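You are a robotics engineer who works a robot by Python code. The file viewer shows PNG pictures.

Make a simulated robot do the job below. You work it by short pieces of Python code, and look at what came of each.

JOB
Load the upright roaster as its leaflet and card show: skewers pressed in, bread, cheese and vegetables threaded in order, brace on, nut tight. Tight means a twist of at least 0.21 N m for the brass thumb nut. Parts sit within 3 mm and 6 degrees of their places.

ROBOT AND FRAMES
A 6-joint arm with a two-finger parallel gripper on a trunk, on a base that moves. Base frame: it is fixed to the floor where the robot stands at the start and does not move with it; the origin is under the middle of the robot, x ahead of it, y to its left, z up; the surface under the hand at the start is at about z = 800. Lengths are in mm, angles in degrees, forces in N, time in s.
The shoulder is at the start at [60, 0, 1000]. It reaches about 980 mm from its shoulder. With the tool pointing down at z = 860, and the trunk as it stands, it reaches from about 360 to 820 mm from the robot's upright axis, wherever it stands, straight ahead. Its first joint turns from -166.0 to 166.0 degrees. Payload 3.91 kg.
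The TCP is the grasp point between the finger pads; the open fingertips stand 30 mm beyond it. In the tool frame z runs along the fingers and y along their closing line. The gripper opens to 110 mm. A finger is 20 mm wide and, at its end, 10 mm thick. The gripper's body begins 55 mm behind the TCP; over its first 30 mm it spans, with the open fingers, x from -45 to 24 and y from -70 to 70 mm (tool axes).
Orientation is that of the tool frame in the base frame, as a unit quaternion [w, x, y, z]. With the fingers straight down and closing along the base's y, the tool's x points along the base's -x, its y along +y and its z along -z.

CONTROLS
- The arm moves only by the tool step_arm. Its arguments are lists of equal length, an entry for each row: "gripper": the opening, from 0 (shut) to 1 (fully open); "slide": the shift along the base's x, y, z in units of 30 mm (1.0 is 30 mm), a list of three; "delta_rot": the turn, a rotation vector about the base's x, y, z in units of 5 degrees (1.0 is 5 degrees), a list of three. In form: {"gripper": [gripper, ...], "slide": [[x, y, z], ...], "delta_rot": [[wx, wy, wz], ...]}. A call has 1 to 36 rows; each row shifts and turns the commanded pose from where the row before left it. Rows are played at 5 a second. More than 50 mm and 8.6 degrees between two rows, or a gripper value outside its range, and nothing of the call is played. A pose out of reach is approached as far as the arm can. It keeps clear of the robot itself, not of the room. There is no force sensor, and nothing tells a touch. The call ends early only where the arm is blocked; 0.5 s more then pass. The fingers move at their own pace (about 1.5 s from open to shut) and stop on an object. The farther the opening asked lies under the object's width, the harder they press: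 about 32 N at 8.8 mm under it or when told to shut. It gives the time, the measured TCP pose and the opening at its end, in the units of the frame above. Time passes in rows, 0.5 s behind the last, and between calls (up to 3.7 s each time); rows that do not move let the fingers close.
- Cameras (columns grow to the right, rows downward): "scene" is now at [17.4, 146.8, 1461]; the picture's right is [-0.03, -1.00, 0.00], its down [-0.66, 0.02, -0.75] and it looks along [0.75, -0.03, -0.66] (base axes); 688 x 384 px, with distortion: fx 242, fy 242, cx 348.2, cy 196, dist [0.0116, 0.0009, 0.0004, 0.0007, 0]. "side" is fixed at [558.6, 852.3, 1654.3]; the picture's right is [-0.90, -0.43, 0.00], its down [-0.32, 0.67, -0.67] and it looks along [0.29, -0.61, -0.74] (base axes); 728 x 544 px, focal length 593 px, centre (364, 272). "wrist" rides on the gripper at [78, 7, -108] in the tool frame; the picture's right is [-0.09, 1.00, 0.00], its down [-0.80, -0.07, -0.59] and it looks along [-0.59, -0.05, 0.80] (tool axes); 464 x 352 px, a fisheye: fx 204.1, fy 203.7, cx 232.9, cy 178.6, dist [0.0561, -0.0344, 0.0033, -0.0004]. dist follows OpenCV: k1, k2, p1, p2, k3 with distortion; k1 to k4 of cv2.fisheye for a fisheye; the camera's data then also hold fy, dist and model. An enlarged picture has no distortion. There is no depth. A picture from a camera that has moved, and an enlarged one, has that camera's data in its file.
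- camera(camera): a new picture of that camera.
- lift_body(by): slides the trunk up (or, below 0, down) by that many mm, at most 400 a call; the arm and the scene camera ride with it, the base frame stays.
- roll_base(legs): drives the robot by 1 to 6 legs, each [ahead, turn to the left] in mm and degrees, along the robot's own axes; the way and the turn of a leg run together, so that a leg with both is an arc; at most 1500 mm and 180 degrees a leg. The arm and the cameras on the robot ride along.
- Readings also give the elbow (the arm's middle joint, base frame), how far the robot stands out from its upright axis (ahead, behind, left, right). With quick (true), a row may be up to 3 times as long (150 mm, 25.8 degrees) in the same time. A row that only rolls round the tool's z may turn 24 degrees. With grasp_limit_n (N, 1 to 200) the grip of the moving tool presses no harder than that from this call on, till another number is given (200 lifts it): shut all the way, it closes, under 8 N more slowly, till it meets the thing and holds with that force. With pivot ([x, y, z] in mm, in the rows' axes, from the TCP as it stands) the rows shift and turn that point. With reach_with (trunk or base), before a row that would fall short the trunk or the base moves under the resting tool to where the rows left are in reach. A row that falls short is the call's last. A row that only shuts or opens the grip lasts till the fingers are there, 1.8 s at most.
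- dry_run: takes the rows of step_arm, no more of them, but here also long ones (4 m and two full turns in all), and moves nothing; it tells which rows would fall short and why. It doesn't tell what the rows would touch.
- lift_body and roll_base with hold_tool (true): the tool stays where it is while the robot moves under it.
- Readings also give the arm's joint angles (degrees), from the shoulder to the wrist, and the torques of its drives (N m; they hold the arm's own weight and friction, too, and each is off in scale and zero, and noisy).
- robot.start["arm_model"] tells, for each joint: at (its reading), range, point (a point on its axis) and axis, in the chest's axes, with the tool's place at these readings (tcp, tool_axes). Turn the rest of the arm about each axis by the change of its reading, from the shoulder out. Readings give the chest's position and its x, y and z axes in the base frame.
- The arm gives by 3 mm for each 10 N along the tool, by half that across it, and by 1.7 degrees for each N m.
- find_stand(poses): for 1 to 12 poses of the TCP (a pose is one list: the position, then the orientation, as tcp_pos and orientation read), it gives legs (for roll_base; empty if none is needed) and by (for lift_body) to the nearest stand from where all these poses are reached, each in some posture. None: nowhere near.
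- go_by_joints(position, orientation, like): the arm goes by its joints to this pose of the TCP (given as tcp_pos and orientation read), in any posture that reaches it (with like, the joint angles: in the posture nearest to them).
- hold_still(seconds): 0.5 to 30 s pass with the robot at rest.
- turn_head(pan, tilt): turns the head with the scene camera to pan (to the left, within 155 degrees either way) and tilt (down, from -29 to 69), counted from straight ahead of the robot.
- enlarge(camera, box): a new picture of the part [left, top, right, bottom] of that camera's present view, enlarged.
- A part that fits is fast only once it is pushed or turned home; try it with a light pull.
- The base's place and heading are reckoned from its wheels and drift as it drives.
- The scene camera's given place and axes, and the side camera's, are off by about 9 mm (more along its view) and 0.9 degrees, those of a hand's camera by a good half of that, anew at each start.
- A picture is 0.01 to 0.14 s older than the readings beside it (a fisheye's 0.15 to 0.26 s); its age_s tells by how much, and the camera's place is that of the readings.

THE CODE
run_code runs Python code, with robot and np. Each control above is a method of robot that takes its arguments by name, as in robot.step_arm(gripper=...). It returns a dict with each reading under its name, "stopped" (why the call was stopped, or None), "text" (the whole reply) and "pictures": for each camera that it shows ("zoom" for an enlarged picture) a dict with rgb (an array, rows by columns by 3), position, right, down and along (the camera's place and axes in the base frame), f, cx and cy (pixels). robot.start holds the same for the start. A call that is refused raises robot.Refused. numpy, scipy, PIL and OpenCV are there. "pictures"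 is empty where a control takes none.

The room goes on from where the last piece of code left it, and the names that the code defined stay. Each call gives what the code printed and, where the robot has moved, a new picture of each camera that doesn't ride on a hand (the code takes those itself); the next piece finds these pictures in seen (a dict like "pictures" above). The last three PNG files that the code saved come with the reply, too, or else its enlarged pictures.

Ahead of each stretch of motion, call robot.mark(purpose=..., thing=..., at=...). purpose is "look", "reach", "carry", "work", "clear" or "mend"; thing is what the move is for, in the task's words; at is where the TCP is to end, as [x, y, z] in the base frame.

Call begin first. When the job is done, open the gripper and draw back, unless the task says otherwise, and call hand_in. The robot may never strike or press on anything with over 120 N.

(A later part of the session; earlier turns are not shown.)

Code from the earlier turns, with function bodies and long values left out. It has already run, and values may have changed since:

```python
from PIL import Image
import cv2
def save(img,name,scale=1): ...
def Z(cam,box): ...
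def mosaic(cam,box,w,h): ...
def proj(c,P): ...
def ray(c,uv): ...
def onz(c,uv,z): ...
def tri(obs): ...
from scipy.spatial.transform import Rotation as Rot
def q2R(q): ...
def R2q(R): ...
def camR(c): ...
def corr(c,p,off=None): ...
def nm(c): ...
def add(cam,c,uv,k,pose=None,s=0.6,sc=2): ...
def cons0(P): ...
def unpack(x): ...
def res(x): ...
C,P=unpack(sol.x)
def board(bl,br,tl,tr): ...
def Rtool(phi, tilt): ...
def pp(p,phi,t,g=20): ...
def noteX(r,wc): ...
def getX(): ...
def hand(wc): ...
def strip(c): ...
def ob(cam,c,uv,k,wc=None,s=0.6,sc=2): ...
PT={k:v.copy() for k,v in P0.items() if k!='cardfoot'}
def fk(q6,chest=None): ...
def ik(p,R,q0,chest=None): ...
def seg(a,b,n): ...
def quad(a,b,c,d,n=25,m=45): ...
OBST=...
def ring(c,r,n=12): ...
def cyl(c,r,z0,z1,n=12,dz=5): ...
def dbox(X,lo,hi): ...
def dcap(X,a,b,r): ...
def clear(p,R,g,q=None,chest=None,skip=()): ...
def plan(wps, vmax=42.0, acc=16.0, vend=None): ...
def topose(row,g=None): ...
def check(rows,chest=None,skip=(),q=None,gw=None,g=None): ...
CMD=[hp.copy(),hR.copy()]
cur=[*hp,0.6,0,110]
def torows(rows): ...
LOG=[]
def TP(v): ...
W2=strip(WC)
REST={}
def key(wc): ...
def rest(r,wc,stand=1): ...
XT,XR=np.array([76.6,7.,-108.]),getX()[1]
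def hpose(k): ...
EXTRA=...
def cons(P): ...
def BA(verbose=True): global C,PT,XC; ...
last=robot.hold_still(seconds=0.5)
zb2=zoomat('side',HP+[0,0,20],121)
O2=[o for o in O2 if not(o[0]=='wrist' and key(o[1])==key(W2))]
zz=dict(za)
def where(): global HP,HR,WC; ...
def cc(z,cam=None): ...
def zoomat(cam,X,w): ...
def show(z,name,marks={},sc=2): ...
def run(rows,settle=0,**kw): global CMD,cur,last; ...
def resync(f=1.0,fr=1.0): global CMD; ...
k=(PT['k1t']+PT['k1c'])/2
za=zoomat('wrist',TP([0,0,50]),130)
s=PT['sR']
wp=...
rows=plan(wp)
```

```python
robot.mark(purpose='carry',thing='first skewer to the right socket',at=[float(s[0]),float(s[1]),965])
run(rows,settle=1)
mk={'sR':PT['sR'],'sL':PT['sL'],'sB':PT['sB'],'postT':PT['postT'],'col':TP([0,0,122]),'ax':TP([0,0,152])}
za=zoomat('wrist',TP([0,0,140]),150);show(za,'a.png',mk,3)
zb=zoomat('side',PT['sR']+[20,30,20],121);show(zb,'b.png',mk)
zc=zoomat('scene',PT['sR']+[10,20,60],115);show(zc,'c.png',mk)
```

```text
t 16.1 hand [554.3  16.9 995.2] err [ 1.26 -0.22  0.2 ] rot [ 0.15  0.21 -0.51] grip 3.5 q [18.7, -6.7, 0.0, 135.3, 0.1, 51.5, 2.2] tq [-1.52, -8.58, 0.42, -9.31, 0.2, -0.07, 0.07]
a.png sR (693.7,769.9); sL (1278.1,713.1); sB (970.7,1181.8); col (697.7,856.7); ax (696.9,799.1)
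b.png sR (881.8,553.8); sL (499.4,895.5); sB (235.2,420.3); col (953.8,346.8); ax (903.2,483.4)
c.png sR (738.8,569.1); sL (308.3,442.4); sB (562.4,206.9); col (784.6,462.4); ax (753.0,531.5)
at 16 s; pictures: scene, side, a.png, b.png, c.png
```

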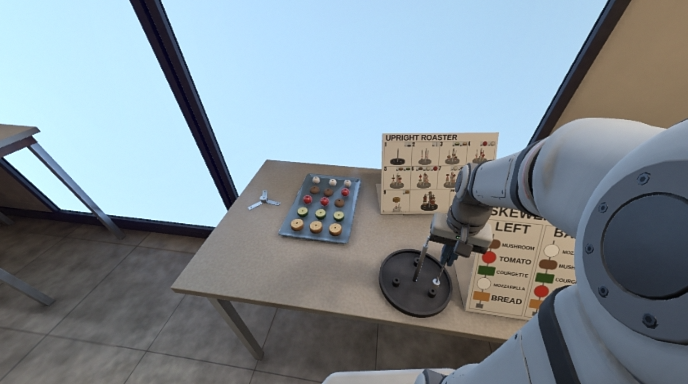

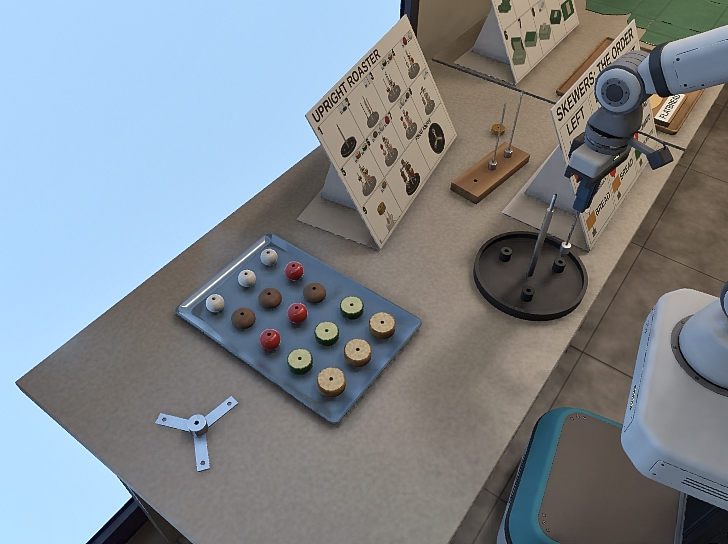

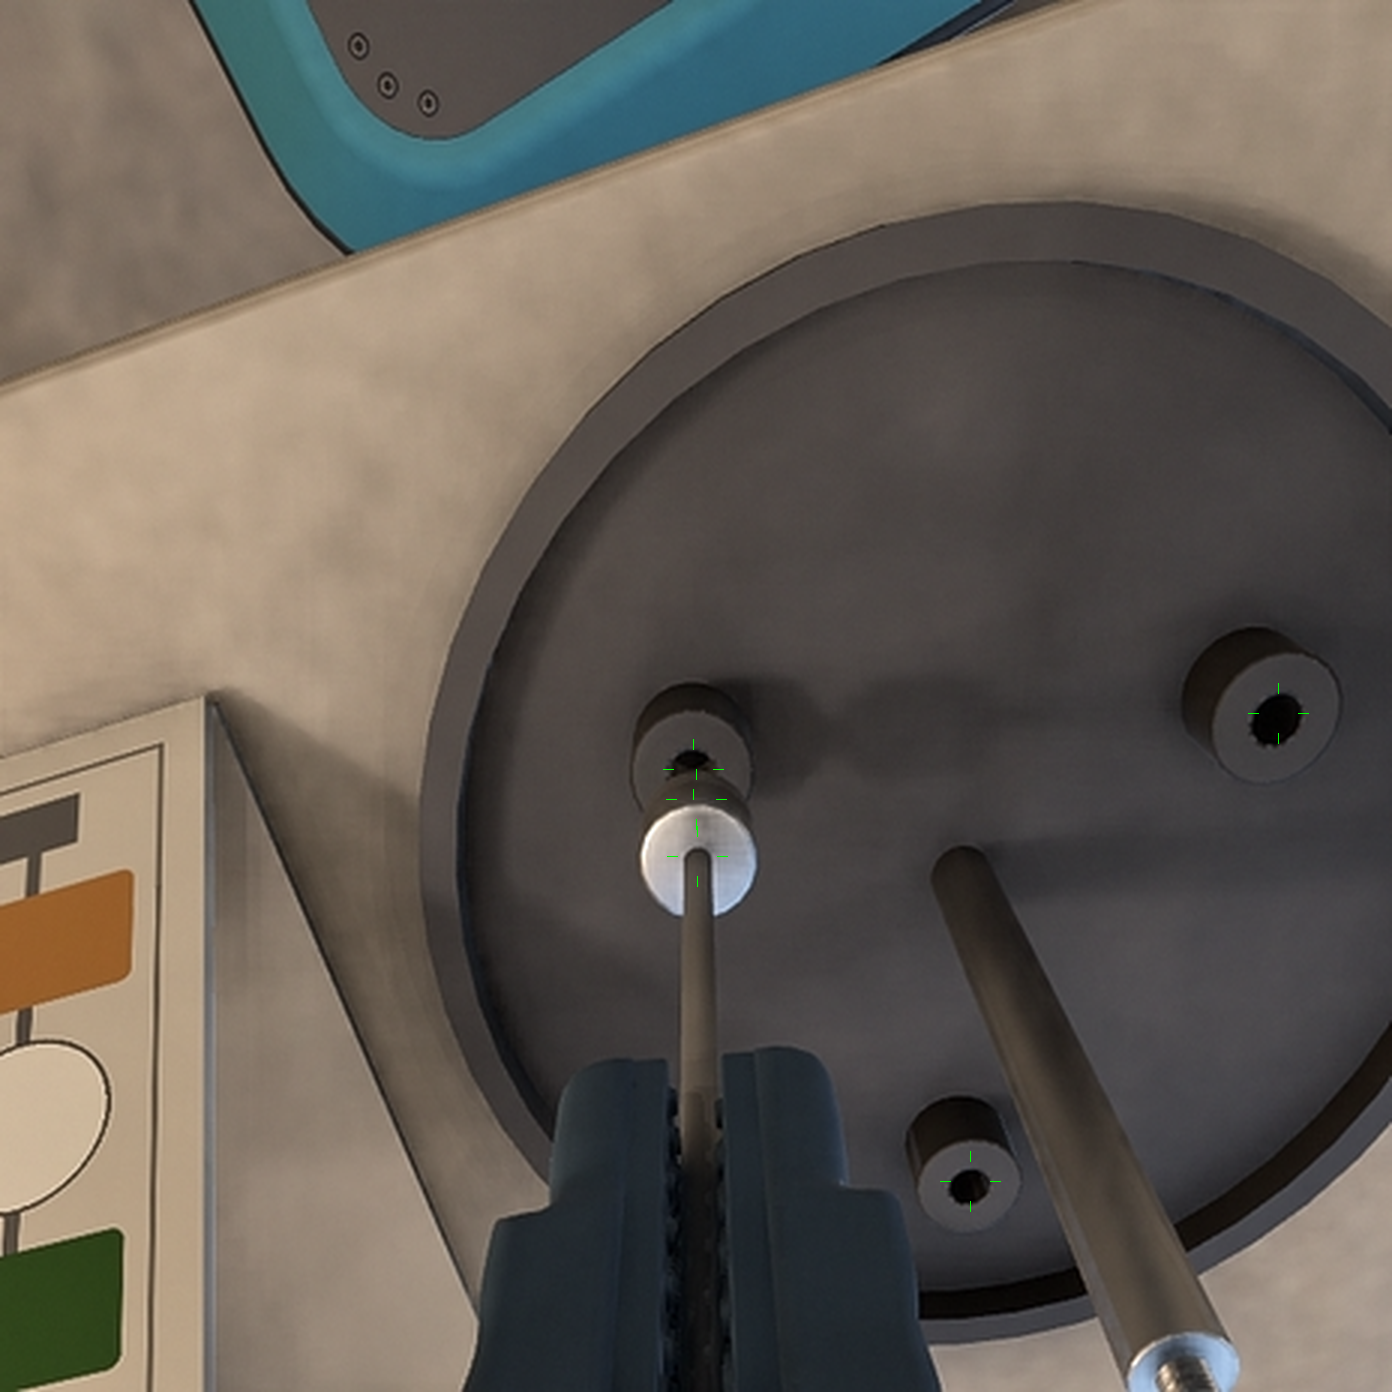

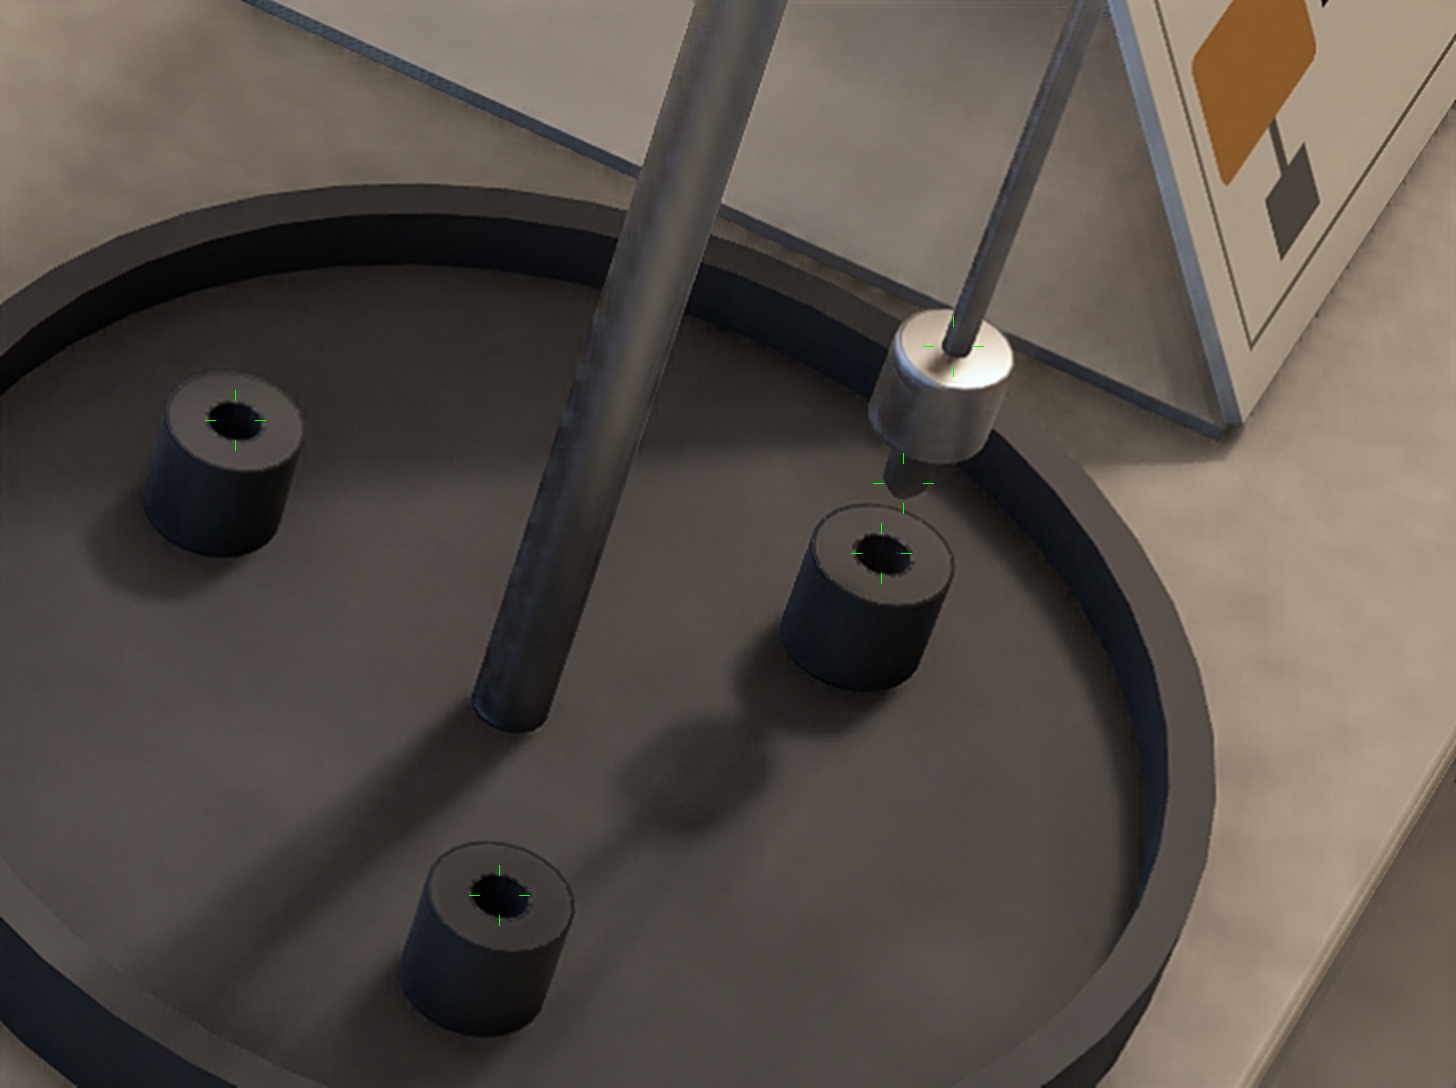

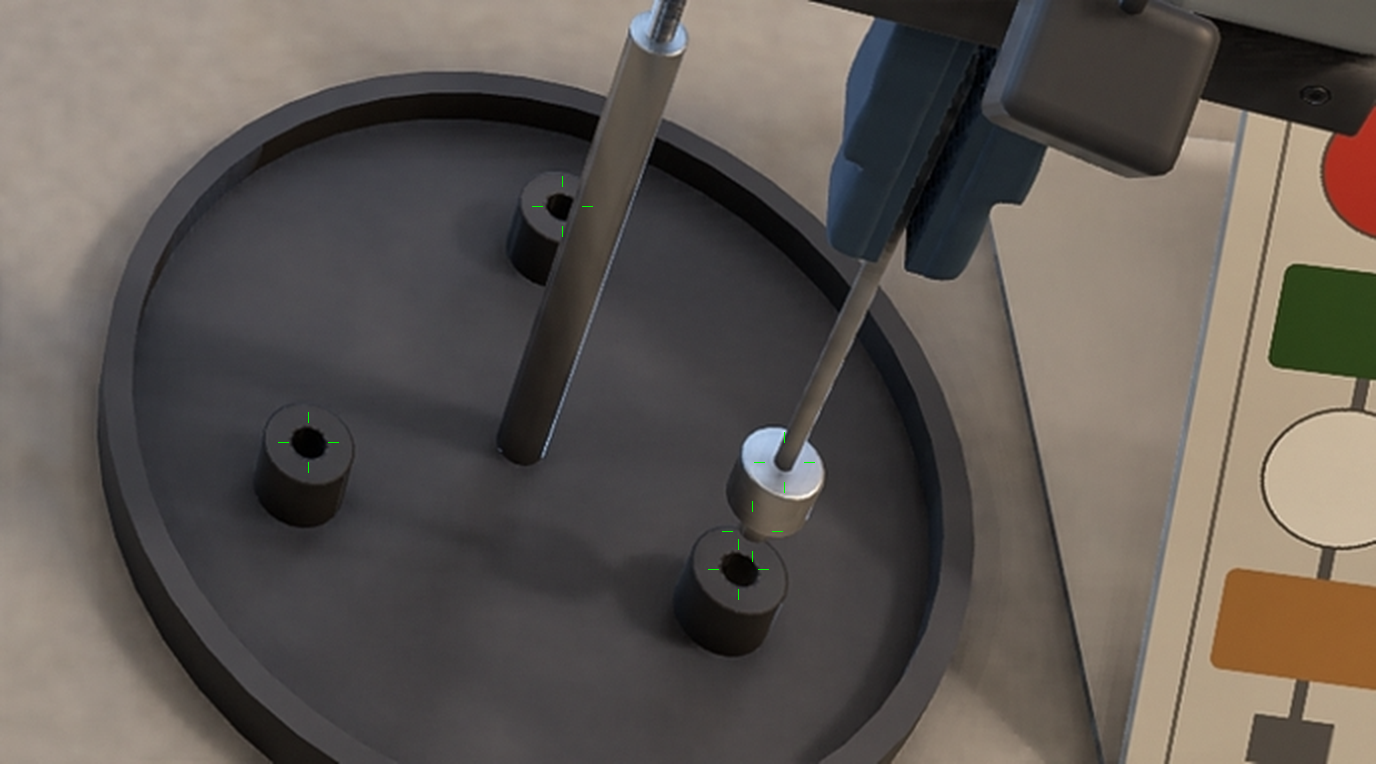

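```python
for n,uv in dict(sL=(1275,718),sB=(969,1186.5),sR=(692,770.5)).items(): ob('wrist',za,uv,n,sc=3,s=0.6)
for n,uv in dict(sL=(500.5,896),sB=(235.5,420.5),sR=(882.5,554)).items(): ob('side',zb,uv,n)
for n,uv in dict(sL=(308.5,442),sR=(739,569),postS=(659,35)).items(): ob('scene',zc,uv,n)
PT['col1']=np.array([0,0,122.]);ob('wrist',za,(698.5,860),'col1',WC,0.6,3);ob('side',zb,(955.5,347),'col1',WC);ob('scene',zc,(783.5,462),'col1',WC)
ob('scene',zc,(1316,95),'sc1-',WC)
BA();where()
col=TP(PT['col1']);print('col tool',PT['col1'],'world',col,'socket',PT['sR'],PT['sL'],PT['sB'])
u=col-HP;u/=np.linalg.norm(u);peg=col+30*u;print('peg',peg,'offset',peg-PT['sR'],'axis',u*57.3)
print(HP-CMD[0],np.degrees(Rot.from_matrix(HR@CMD[1].T).as_rotvec()))
```

```text
cost 27.97093831941261 n 170 {'side': array([-1.27,  9.69,  8.92, -0.6 , -0.21, -0.9 ]), 'scene': array([-1.33, -4.87,  0.21,  0.2 ,  0.01, -0.11]), 'wrist': array([-2.03,  2.6 ,  3.24, -0.09, -0.27, -0.33])} [ 3.63 -0.54  0.2 ]
  pose [ 447.9  112.1 1048.9] [ 0.4  -0.4   0.18 -0.04 -0.   -0.08]
  pose [ 652.9  226.7 1048. ] [-0.59 -0.09  0.52 -0.17  0.13  0.01]
  pose [ 772.3 -140.5 1029.9] [ 0.22  0.16  0.08  0.02  0.   -0.03]
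  pose [ 773.5 -143.8  959.4] [ 0.15 -0.05 -0.33  0.04 -0.05 -0.01]
  pose [554.3  16.9 995.2] [-0.27  0.35 -0.46  0.   -0.07  0.03]
col tool [ -0.08   0.08 120.54] world [553.85  17.63 874.2 ] socket [553.14  17.05 827.86] [587.59 111.1  827.82] [651.86  34.12 827.84]
peg [553.8   17.73 844.2 ] offset [ 0.66  0.68 16.35] axis [ -0.09   0.18 -57.3 ]
[ 0.99  0.13 -0.26] [ 0.16  0.13 -0.47]
at 16 s; pictures: none, as the robot has not moved
```

```python
def track(zo,Xo,zn,Xn,half,srch=25):
    uo=proj(cc(zo),Xo);un=proj(cc(zn),Xn);s=zn['f']/zo['f']
    go=cv2.cvtColor(zo['rgb'],cv2.COLOR_RGB2GRAY).astype(np.float32);gn=cv2.cvtColor(zn['rgb'],cv2.COLOR_RGB2GRAY).astype(np.float32)
    T=cv2.getRectSubPix(go,(2*half+1,2*half+1),(float(uo[0]-.5),float(uo[1]-.5)));Wn=2*(half+srch)+1
    I=cv2.getRectSubPix(gn,(Wn,Wn),(float(un[0]-.5),float(un[1]-.5)))
    M=cv2.matchTemplate(I,T,cv2.TM_CCOEFF_NORMED);_,mx,_,(x,y)=cv2.minMaxLoc(M)
    f=lambda a,b,c:0.5*(a-c)/(a-2*b+c)
    dx=f(*M[y,x-1:x+2]) if 0<x<M.shape[1]-1 else 0;dy=f(*M[y-1:y+2,x]) if 0<y<M.shape[0]-1 else 0
    return un+[x+dx-srch,y+dy-srch],mx
def nudge(d,v=10,g=None,settle=1,**kw):
    t=list(cur);t[:3]=np.array(cur[:3])+d
    if g is not None: t[5]=g
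    return run(plan([cur,t+[0,v]]),settle=settle,**kw)
nudge([-0.66,-0.68,-13.5])
def colpos(zb0,zc0,X0):
    zb=zoomat('side',X0,121);zc=zoomat('scene',X0,115);Xn=TP([0,0,COLZ])
    ub,mb=track(zb0,X0,zb,Xn,22);uc,mc=track(zc0,X0,zc,Xn,15)
    X,e=tri([(cc(zb),ub),(cc(zc),uc)]);print('collar',X,'miss',e,'match',round(mb,2),round(mc,2),'from hand',Xn);return X,zb,zc
COLZ=120.5;zb0,zc0,col0=zb,zc,col
X,zb,zc=colpos(zb0,zc0,col0);print(X-PT['sR'])
show(zb,'b.png',{'sR':PT['sR'],'col':X},1)
```

```text
t 17.0 hand [552.3  17.7 981.8] err [-0.08  1.26  0.3 ] rot [ 0.15  0.21 -0.51] grip 3.5 q [18.8, -5.5, 0.0, 136.6, 0.1, 49.0, 2.0] tq [-1.76, -9.74, 0.54, -9.49, 0.11, 0.08, 0.09]
collar [552.74  17.1  860.44] miss [0.02 0.02] match 0.98 0.99 from hand [551.87  18.02 861.3 ]
[-0.4   0.05 32.58]
b.png sR (332.9,379.5); col (361.6,307.5)
at 17 s; pictures: scene, side, b.png
```

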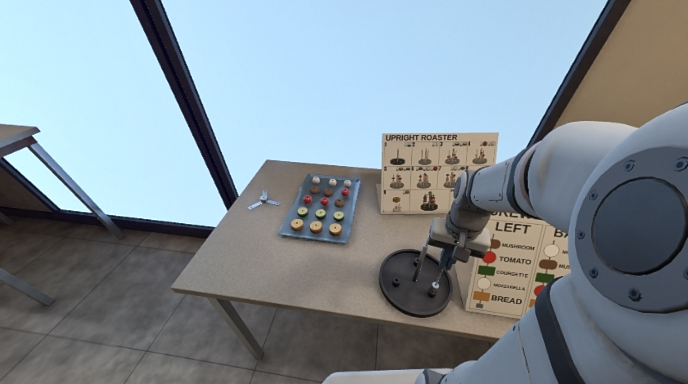

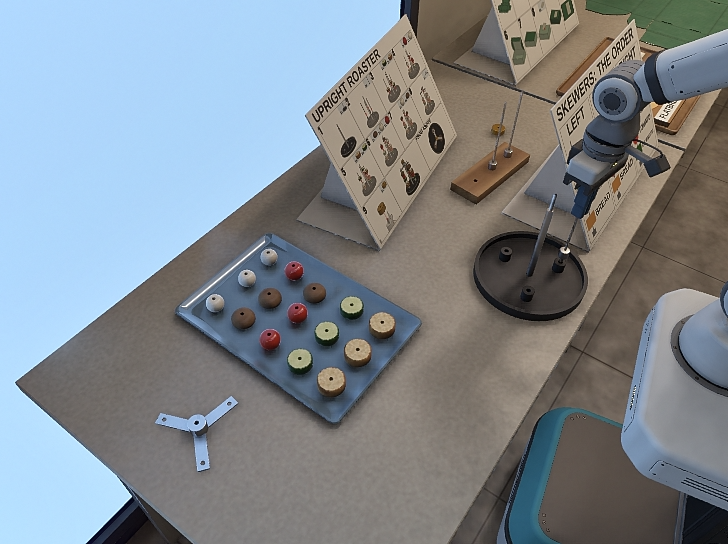

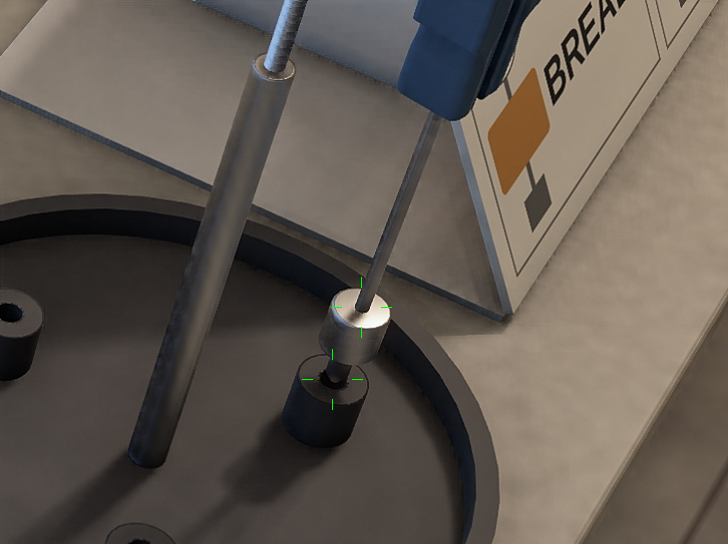

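```python
robot.mark(purpose='work',thing='press the first skewer into the right socket',at=[553,17,964])
zb0,zc0,col0=zb,zc,X
nudge([0.3,0,-16.6-7],v=6)
X,zb,zc=colpos(zb0,zc0,col0);print(X-PT['sR'])
show(zb,'b.png',{'sR':PT['sR'],'col':X},2)
```

```text
t 18.2 hand [553.4  16.5 964.9] err [0.72 0.06 7.  ] rot [ 0.04  0.23 -0.51] grip 3.5 q [18.7, -3.4, 0.0, 137.9, 0.1, 45.7, 2.1] tq [-1.4, -3.98, 0.43, -2.22, 0.27, -0.42, 0.02]
collar [553.28  17.06 843.99] miss [0.02 0.02] match 0.98 0.98 from hand [552.93  16.59 844.4 ]
[ 0.14  0.01 16.13]
b.png sR (677.8,698.7); col (703.7,627.5)
at 18 s; pictures: scene, side, b.png
```

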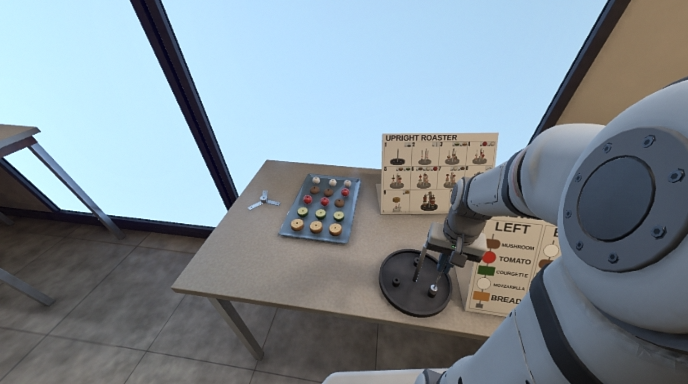

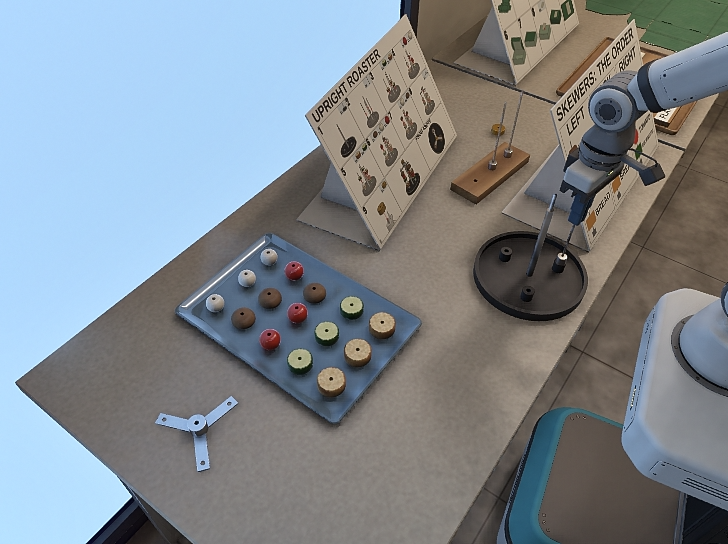

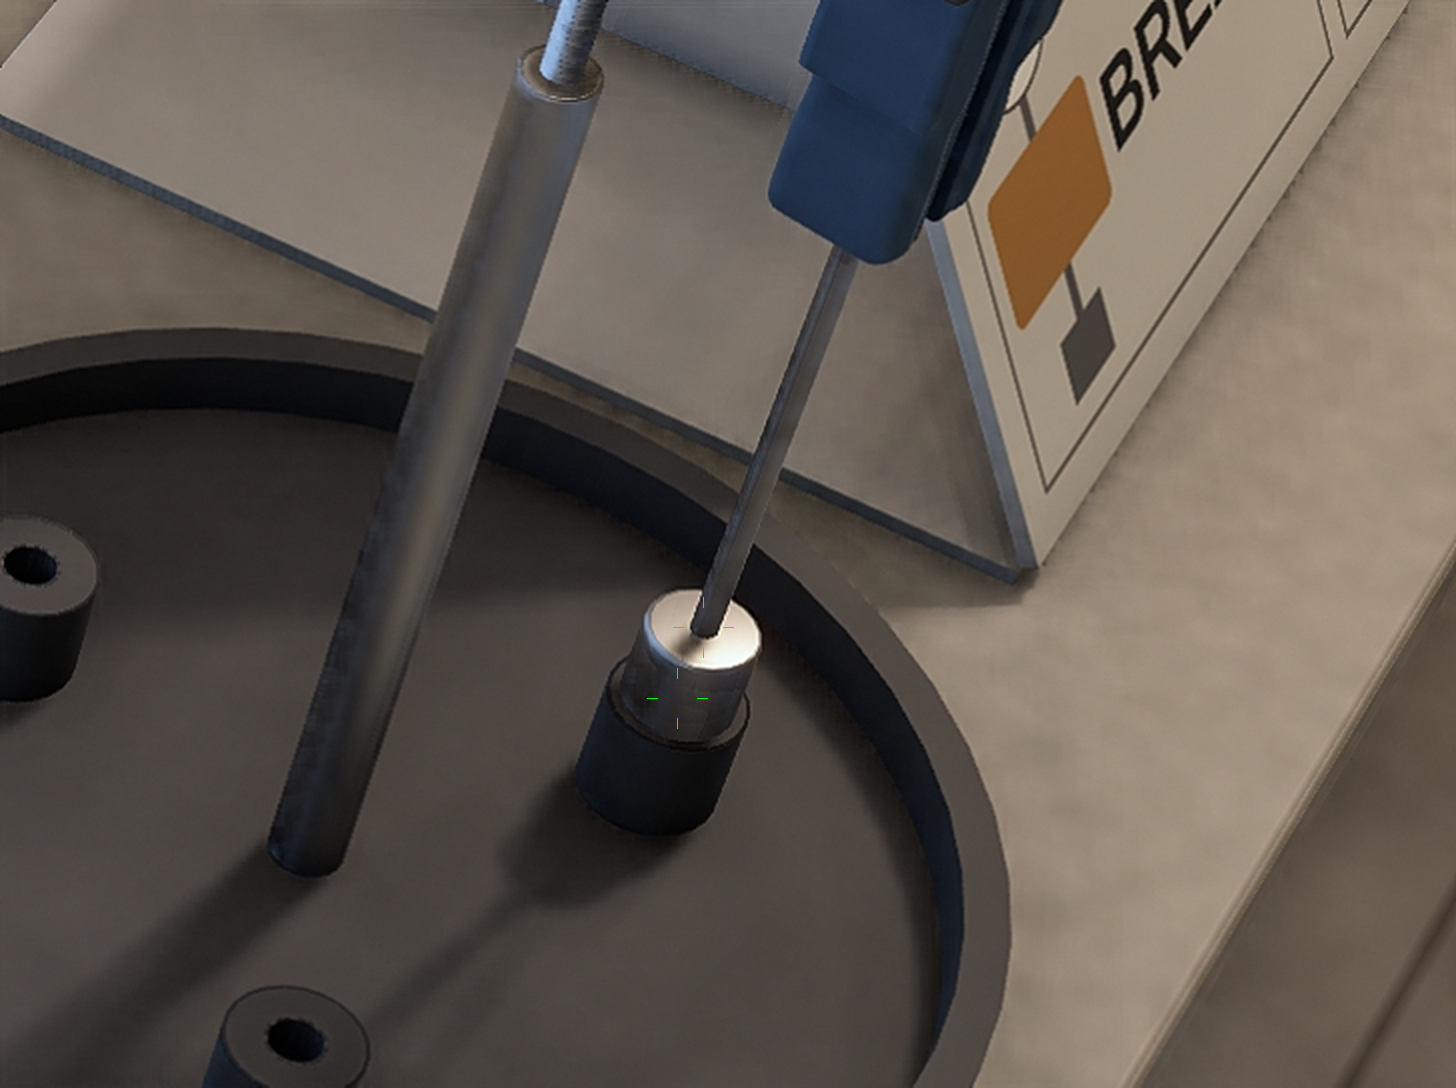

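```python
zb0,zc0,col0=zb,zc,X
nudge([0,0,7+1.3],v=8,settle=0)
X,zb,zc=colpos(zb0,zc0,col0);print(X-PT['sR'])
```

```text
t 18.9 hand [553.4  16.5 965. ] err [ 0.72  0.06 -1.2 ] rot [ 0.04  0.23 -0.51] grip 3.5 q [18.7, -3.7, 0.0, 137.9, 0.0, 45.9, 2.1] tq [-1.81, -10.99, 0.56, -10.17, 0.19, -0.05, 0.07]
collar [553.13  17.07 844.3 ] miss [0.05 0.05] match 0.99 0.99 from hand [552.93  16.59 844.5 ]
[-0.01  0.02 16.44]
at 19 s; pictures: scene, side, 088_zoom.png, 090_zoom.png
```

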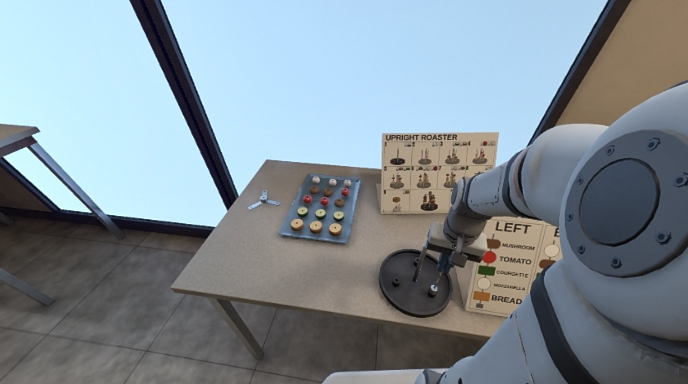

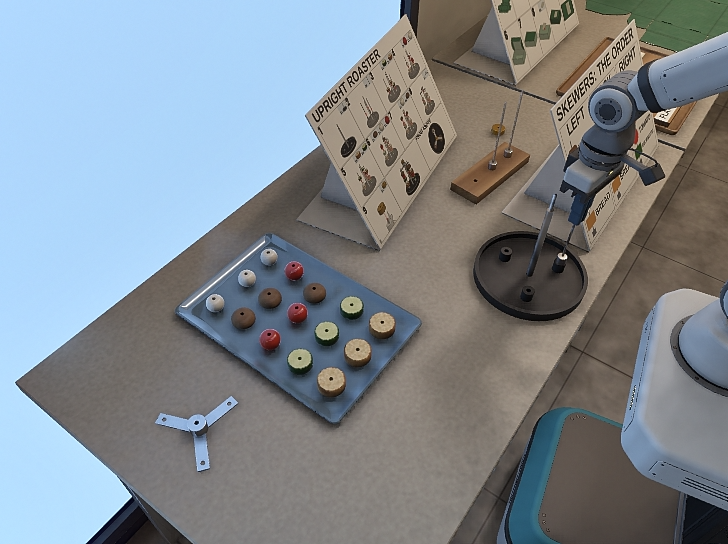

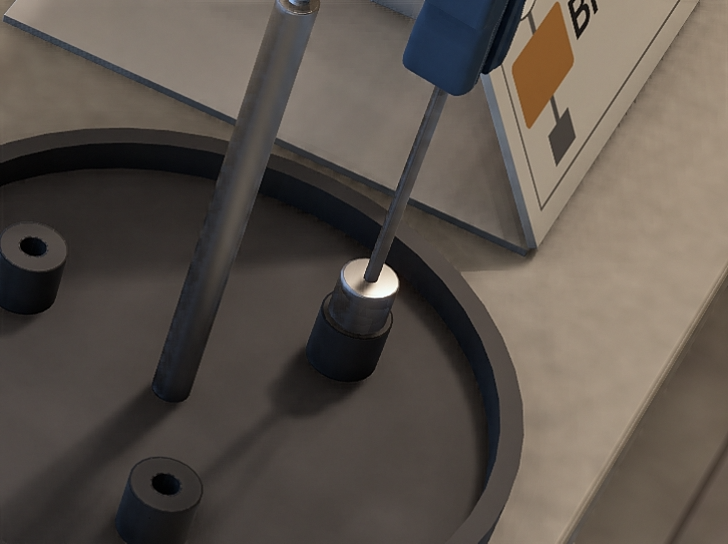

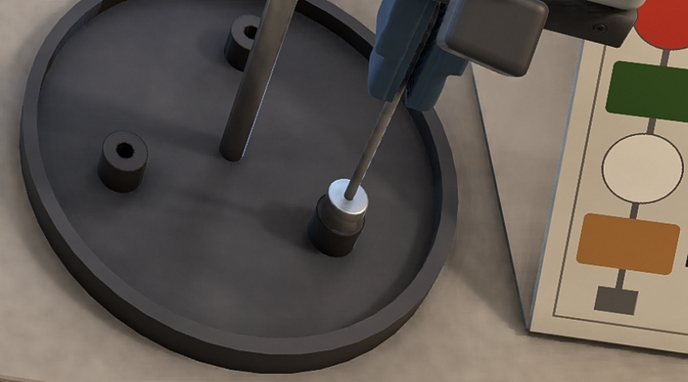

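```python
OBST['R']=cyl(PT['sR'],2,844,994,4)
k=(PT['k2t']+PT['k2c'])/2;print(k,PT['k3t'],PT['k3c'])
o=list(cur[:5])+[22]
wp=[o,[o[0],o[1],1075,-20,0,22,45],[655,-85,1140,-40,0,22,70],[k[0],k[1],1085,-60,0,22,50],[k[0],k[1],1010,-60,0,20,0],[k[0],k[1],959,-60,0,16,0,26]]
rows=plan(wp);check(rows);print(rows.round(0))
```

```text
[ 755.63 -200.52  912.7 ] [ 737.71 -257.7   987.47] [ 737.66 -257.64  837.92]
18 rows; joints [ 19. -11.  80.  -0.  48.   2.] [ 33.  32. 137.   0.  75.  27.] maxstep [2. 5. 6. 0. 7. 3.] {'card': (34.7, 'finger', 9), 'post': (25.1, 'finger', 0), 'k2': (4.7, 'finger', 17), 'k3': (27.0, 'finger', 15), 'R': (8.4, 'finger', 0)}
[[ 553.   16.  975.  -20.    0.   22.]
 [ 553.   16. 1000.  -20.    0.   22.]
 [ 553.   16. 1038.  -20.    0.   22.]
 [ 560.    9. 1071.  -21.    0.   22.]
 [ 577.   -8. 1091.  -25.    0.   22.]
 [ 599.  -30. 1105.  -29.    0.   22.]
 [ 621.  -52. 1119.  -33.    0.   22.]
 [ 644.  -75. 1128.  -38.    0.   22.]
 [ 667.  -99. 1129.  -42.    0.   22.]
 [ 689. -124. 1121.  -47.    0.   22.]
 [ 710. -148. 1110.  -51.    0.   22.]
 [ 732. -173. 1098.  -55.    0.   22.]
 [ 749. -193. 1080.  -59.    0.   22.]
 [ 756. -200. 1053.  -60.    0.   21.]
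 [ 756. -201. 1017.  -60.    0.   20.]
 [ 756. -201.  991.  -60.    0.   19.]
 [ 756. -201.  968.  -60.    0.   17.]
 [ 756. -201.  959.  -60.    0.   16.]]
at 19 s; pictures: none, as the robot has not moved
```

```python
robot.mark(purpose='clear',thing='first skewer',at=[553,16,1040])
run([o]+list(rows[:3])) if False else None
robot.mark(purpose='reach',thing='second skewer',at=[float(k[0]),float(k[1]),959])
run([o]+list(rows)+[list(rows[-1][:5])+[16],list(rows[-1][:5])+[0]])
print(cur)
assert 2<last['grip_width']<5
del OBST['k2']
s=PT['sL']
wp=[cur,[cur[0],cur[1],985,-60,0,0,0,14],[cur[0],cur[1],1035,-60,0,0,35],[742,-30,1040,-50,0,0,60],[690,115,1035,-32,0,0,60],[s[0],s[1]+3,1022,-20,0,0,20],[s[0],s[1],984,-20,0,0]]
rows=plan(wp);check(rows);print(min(np.linalg.norm(r[:2]-PT['postT'][:2]) for r in rows))
za=zoomat('wrist',TP([0,0,50]),130);show(za,'a.png',{'c':PT['k2c'],'ax':TP([0,0,30])},1)
```

```text
t 24.0 hand [ 756.6 -199.7  960.4] err [0.97 0.82 1.4 ] rot [ 0.14 -0.21 -0.26] grip 3.6 q [33.0, 31.8, 0.0, 88.6, 0.3, 59.4, 27.6] tq [-1.51, -25.43, 0.41, -8.98, 0.26, 0.14, 0.06]
[np.float64(755.6291092319492), np.float64(-200.52273932218083), np.float64(959.0), np.float64(-60.0), np.float64(0.0), np.float64(0.0)]
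19 rows; joints [ 0. -5. 84. -0. 49. 20.] [ 33.  31. 134.  -0.  68.  33.] maxstep [4. 4. 6. 0. 4. 4.] {'post': (29.8, 'finger', 18), 'k3': (32.9, 'finger', 0)}
57.828384197292245
a.png c (225.2,163.1); ax (231.8,287.1)
at 24 s; pictures: scene, side, a.png
```

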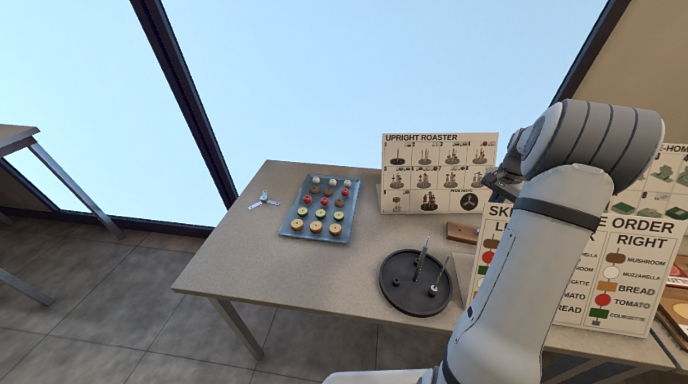

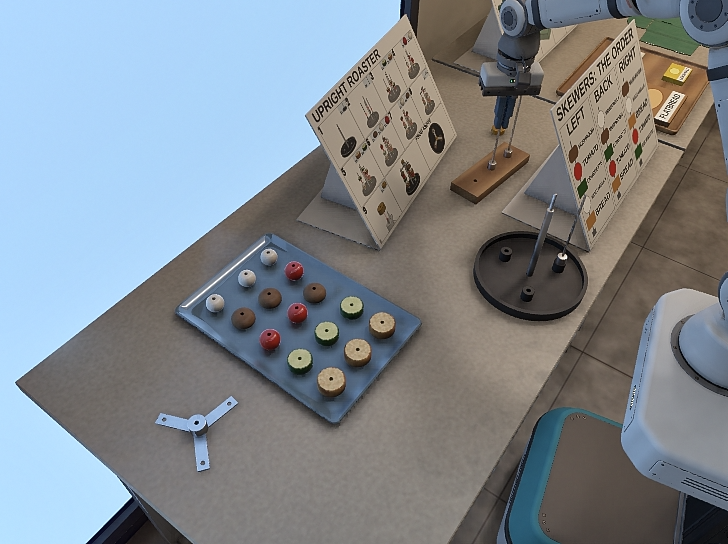

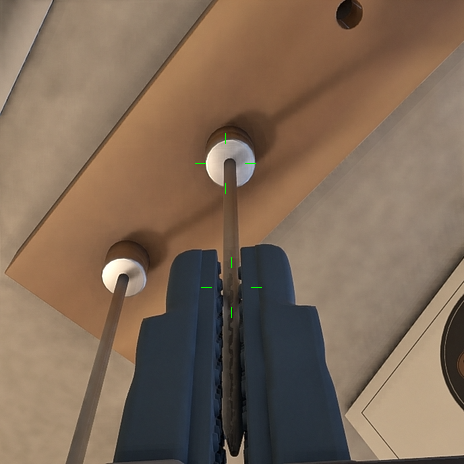

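```python
FREE=True
def where():
    global WC,HP,HR
    WC=strip(robot.camera(camera='wrist')['pictures']['wrist'])
    if key(WC) not in REST:
        rest(last,WC);o=REST[key(WC)];o['cmd']=CMD;o['read']=(o['p'].copy(),o['R'].copy());o['q']=last['joint angles']
        if np.linalg.norm(o['p']-CMD[0])<3:
            o['p']=0.3*o['p']+0.7*CMD[0];o['R']=Rot.from_rotvec(0.6*Rot.from_matrix(o['R']@CMD[1].T).as_rotvec()).as_matrix()@CMD[1]
    HP,HR=hpose(key(WC));return HP,HR
robot.mark(purpose='carry',thing='second skewer to the left socket',at=[float(s[0]),float(s[1]),965])
run(rows,settle=1)
COLZ=121.0
mk={'sL':PT['sL'],'sB':PT['sB'],'postT':PT['postT'],'postS':PT['postS'],'col':TP([0,0,COLZ]),'Rc':PT['sR']+[0,0,16.2],'Rt':PT['sR']+[0,0,166]}
za=zoomat('wrist',TP([0,-10,140]),150);show(za,'a.png',mk,2)
zb=zoomat('side',PT['sL']+[0,-20,30],121);show(zb,'b.png',mk)
zc=zoomat('scene',PT['sL']+[0,-30,70],115);show(zc,'c.png',mk)
```

```text
t 28.4 hand [587.3  111.55 983.88] err [-0.3   0.45 -0.12] rot [ 0.01  0.07 -0.17] grip 3.6 q [0.4, -2.9, 0.0, 133.6, 0.0, 49.4, 20.4] tq [-2.05, -10.65, 0.29, -9.91, 0.05, 0.13, 0.12]
a.png sL (518.2,525.9); sB (378.3,829.7); col (519.7,567.8); Rc (114.2,580.6)
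b.png sL (656.4,774.9); sB (391.6,299.9); col (710.5,623.5); Rc (1065.8,362.6)
c.png sL (522.5,560.4); sB (776.6,324.6); postT (908.9,48.4); postS (873.3,152.0); col (540.7,482.3); Rc (969.4,652.1); Rt (1149.6,260.2)
at 28 s; pictures: scene, side, a.png, b.png, c.png
```

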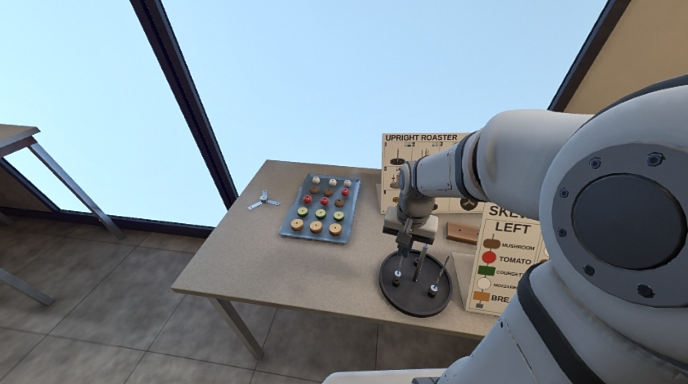

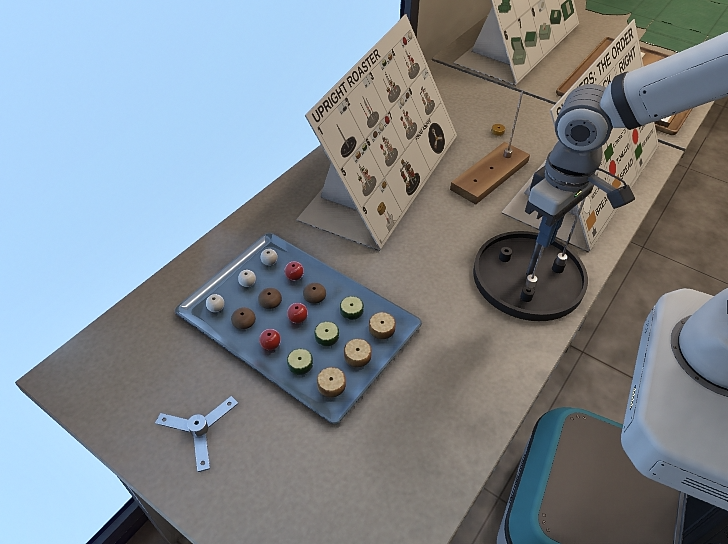

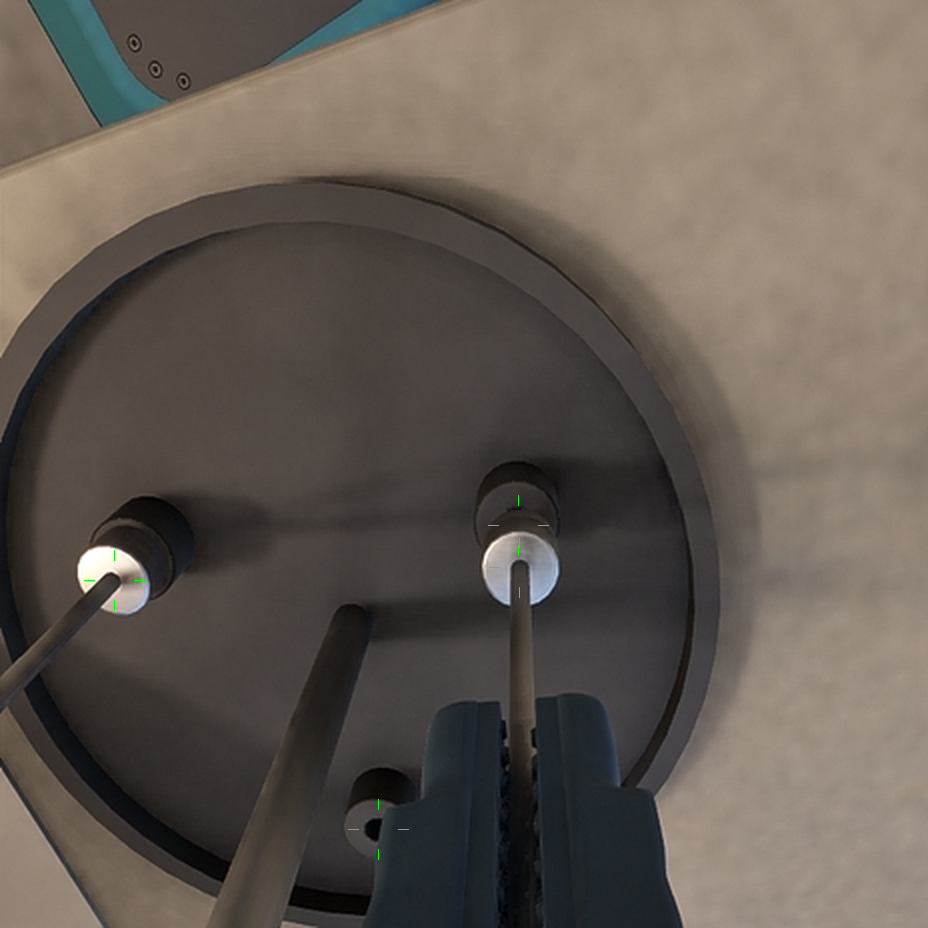

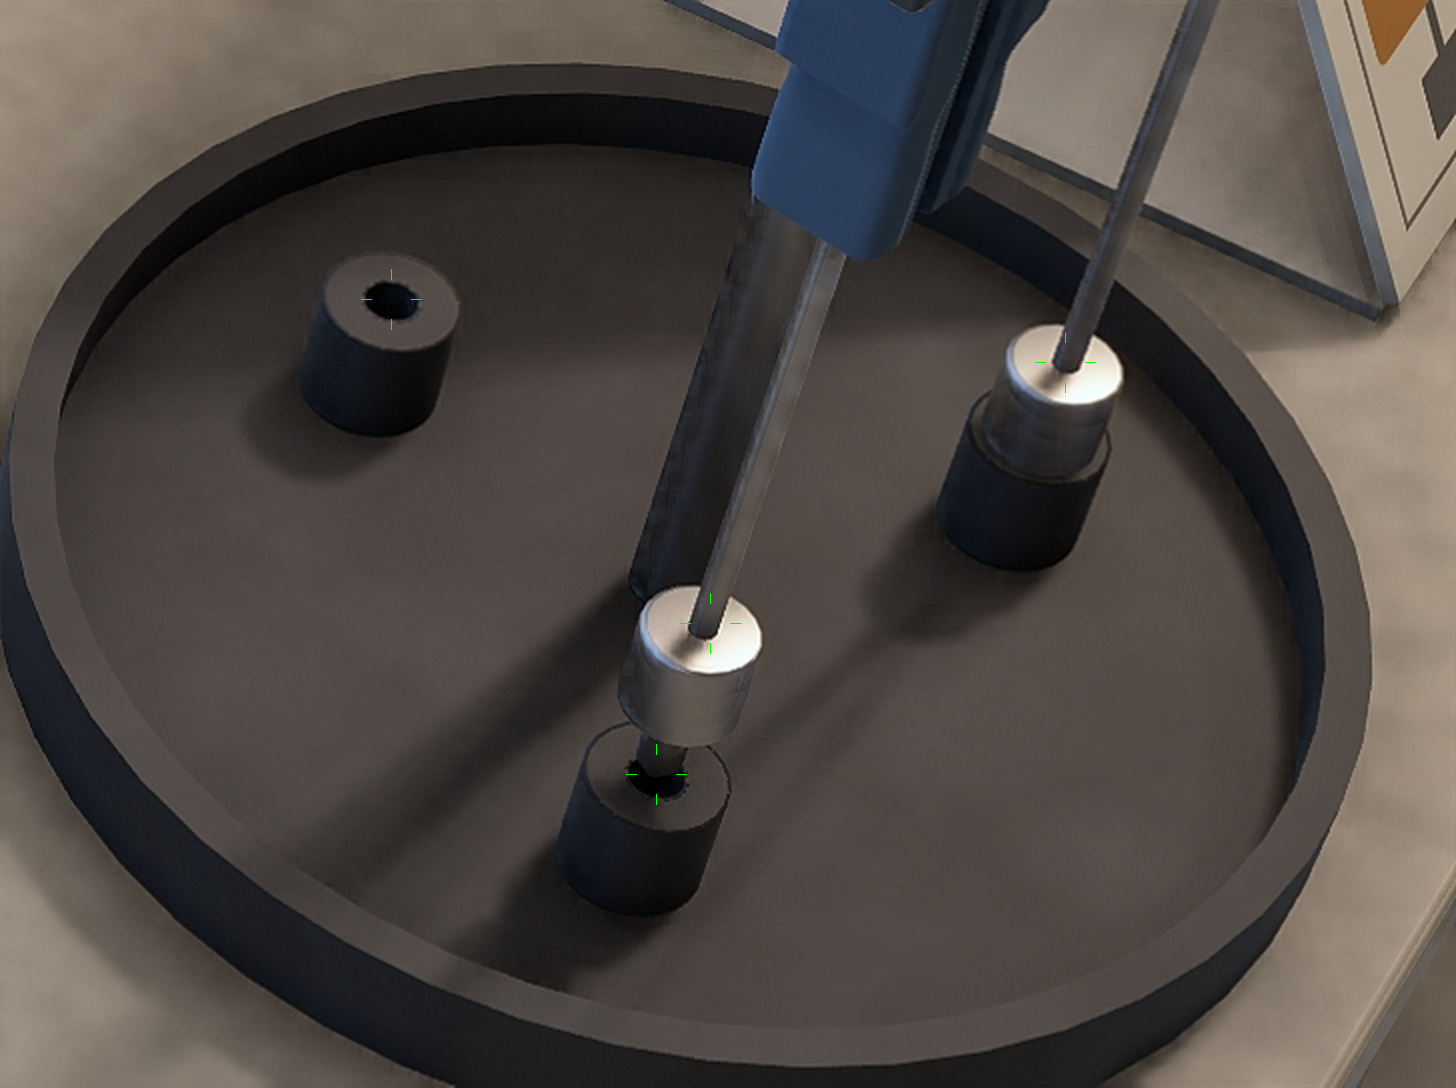

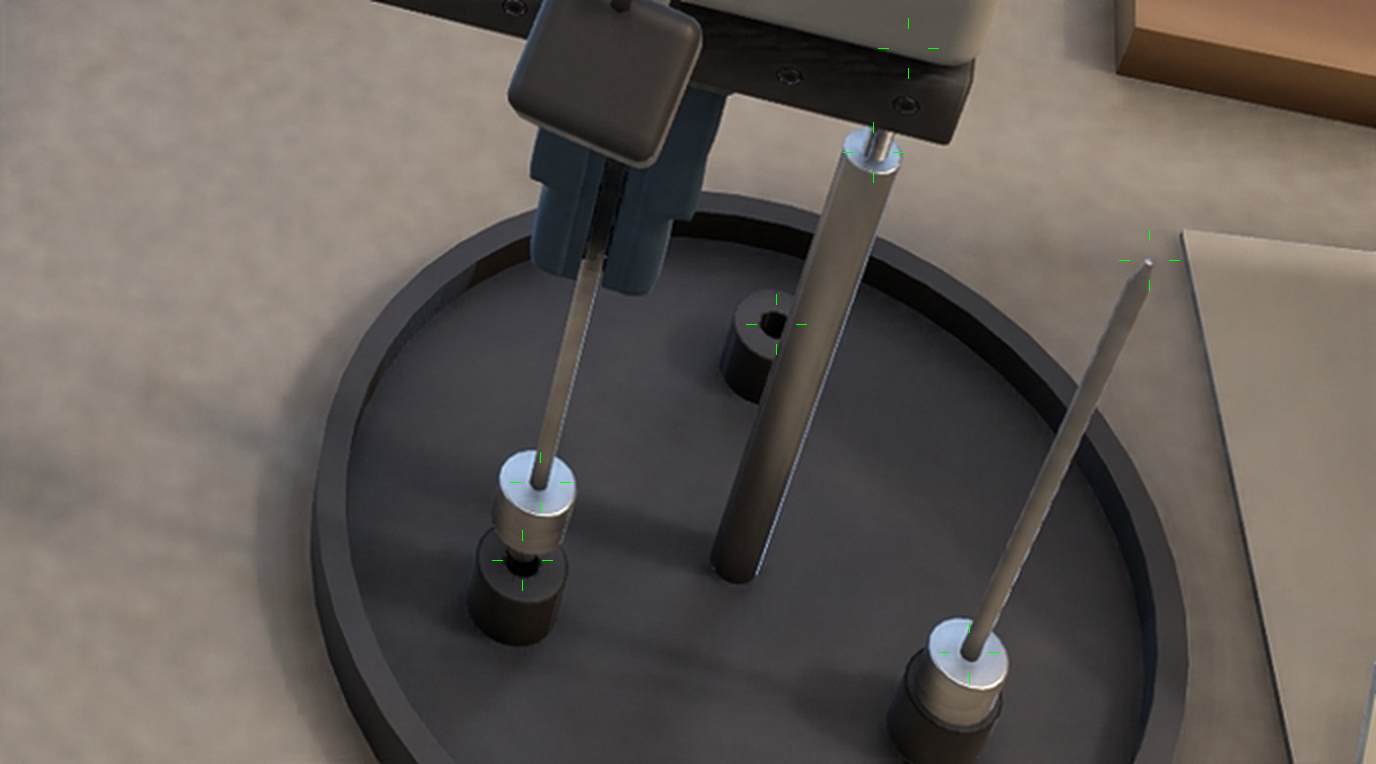

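```python
PT['col2']=np.array([0,0,121.]);ob('wrist',za,(520,568),'col2',WC,0.6,2);ob('side',zb,(703.5,628.5),'col2',WC);ob('scene',zc,(538,482.5),'col2',WC)
PT['Rc']=PT['sR']+[0,0,16.2];PT['Rt']=PT['sR']+[0,0,166]
ob('wrist',za,(114,580),'Rc');ob('side',zb,(1065.5,363),'Rc');ob('scene',zc,(968.5,652.5),'Rc');ob('scene',zc,(1148,262),'Rt')
ob('wrist',za,(517,525),'sL',s=1.2)
for n,uv in {'sc2+':(514,7),'sc2-':(790,76),'sc1-':(906,105)}.items(): ob('scene',zc,uv,n,WC)
EXTRA.append(lambda P:np.concatenate([(P['Rc']-P['sR'])[:2]/0.15,(P['Rt']-P['sR'])[:2]/0.7]))
BA();where()
col=TP(PT['col2']);print('col tool',PT['col2'],'world',col,'socket',PT['sL'],PT['Rc'],PT['Rt'])
u=col-HP;u/=np.linalg.norm(u);peg=col+30*u;print('peg',peg,'offset',peg-PT['sL'],'axis',u*57.3)
X,e=tri([(cc(zb),np.array((703.5,628.5))/2),(cc(zc),np.array((538,482.5))/2)]);print(X,e)
```

```text
cost 29.760210593453074 n 181 {'side': array([-0.96,  9.63,  8.94, -0.6 , -0.22, -0.91]), 'scene': array([-0.93, -4.78,  0.17,  0.2 , -0.01, -0.12]), 'wrist': array([-2.02,  2.56,  3.22, -0.11, -0.27, -0.35])} [ 3.62 -0.54  0.19]
  pose [ 447.9  112.1 1048.9] [ 0.33 -0.55  0.17 -0.02  0.   -0.07]
  pose [ 652.9  226.7 1048. ] [-0.67 -0.24  0.5  -0.15  0.14  0.02]
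  pose [ 772.3 -140.5 1029.9] [ 0.23  0.08  0.06  0.04 -0.   -0.02]
  pose [ 773.5 -143.8  959.4] [ 0.17 -0.06 -0.34  0.04 -0.05 -0.01]
  pose [554.3  16.9 995.2] [-0.33  0.23 -0.41  0.02 -0.07  0.04]
  pose [587.3  111.55 983.88] [ 0.13  0.5   0.01 -0.11 -0.01 -0.03]
col tool [ -0.51   0.05 122.25] world [587.79 111.71 861.65] socket [587.54 110.97 827.81] [553.13  16.98 843.93] [553.15  16.98 993.2 ]
peg [587.88 111.62 831.65] offset [0.34 0.65 3.84] axis [  0.17  -0.16 -57.3 ]
[587.79 111.76 861.7 ] [0.01 0.01]
at 28 s; pictures: none, as the robot has not moved
```

```python
def press(sock,col,off,zb,zc,name):
    robot.mark(purpose='work',thing='press the '+name,at=[float(sock[0]),float(sock[1]),965])
    dz=col[2]-(sock[2]+16.1);t=list(cur)
    a=[t[0]-off[0],t[1]-off[1],t[2]-3,*t[3:6],0,5];b=[t[0]-off[0],t[1]-off[1],t[2]-dz-7,*t[3:6],0,6]
    run(plan([cur,a,b]),settle=1)
    X,zb,zc=colpos(zb,zc,col);print('pressed',X-sock)
    if abs(X[2]-sock[2]-16.1)>0.6: return X,zb,zc
    nudge([0,0,7+1.5],v=8,settle=0)
    X,zb,zc=colpos(zb,zc,X);print('pulled',X-sock);return X,zb,zc
COLZ=122.2
X,zb,zc=press(PT['sL'],col,[0.34,0.65],zb,zc,'second skewer into the left socket')
show(zb,'b.png',{},1)
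```

```text
t 29.6 hand [587.  110.9 965.6] err [-0.25  0.45  6.34] rot [ 0.    0.   -0.28] grip 3.6 q [0.6, -0.9, 0.0, 135.0, 0.0, 46.1, 20.2] tq [-2.01, -5.07, 0.32, -3.14, -0.06, -0.71, 0.09]
collar [587.57 110.96 843.91] miss [0.02 0.02] match 0.98 0.98 from hand [587.  110.9 843.4]
pressed [ 0.03 -0.01 16.1 ]
t 30.3 hand [587.12 110.65 967.12] err [-0.14  0.19 -0.65] rot [ 0.    0.   -0.17] grip 3.6 q [0.6, -1.3, 0.0, 135.1, 0.0, 46.2, 20.2] tq [-1.81, -12.19, 0.19, -11.31, -0.02, -0.23, 0.09]
collar [587.32 111.19 844.05] miss [0.03 0.03] match 0.99 0.97 from hand [587.12 110.65 844.92]
pulled [-0.22  0.21 16.24]
b.png
at 30 s; pictures: scene, side, b.png
```

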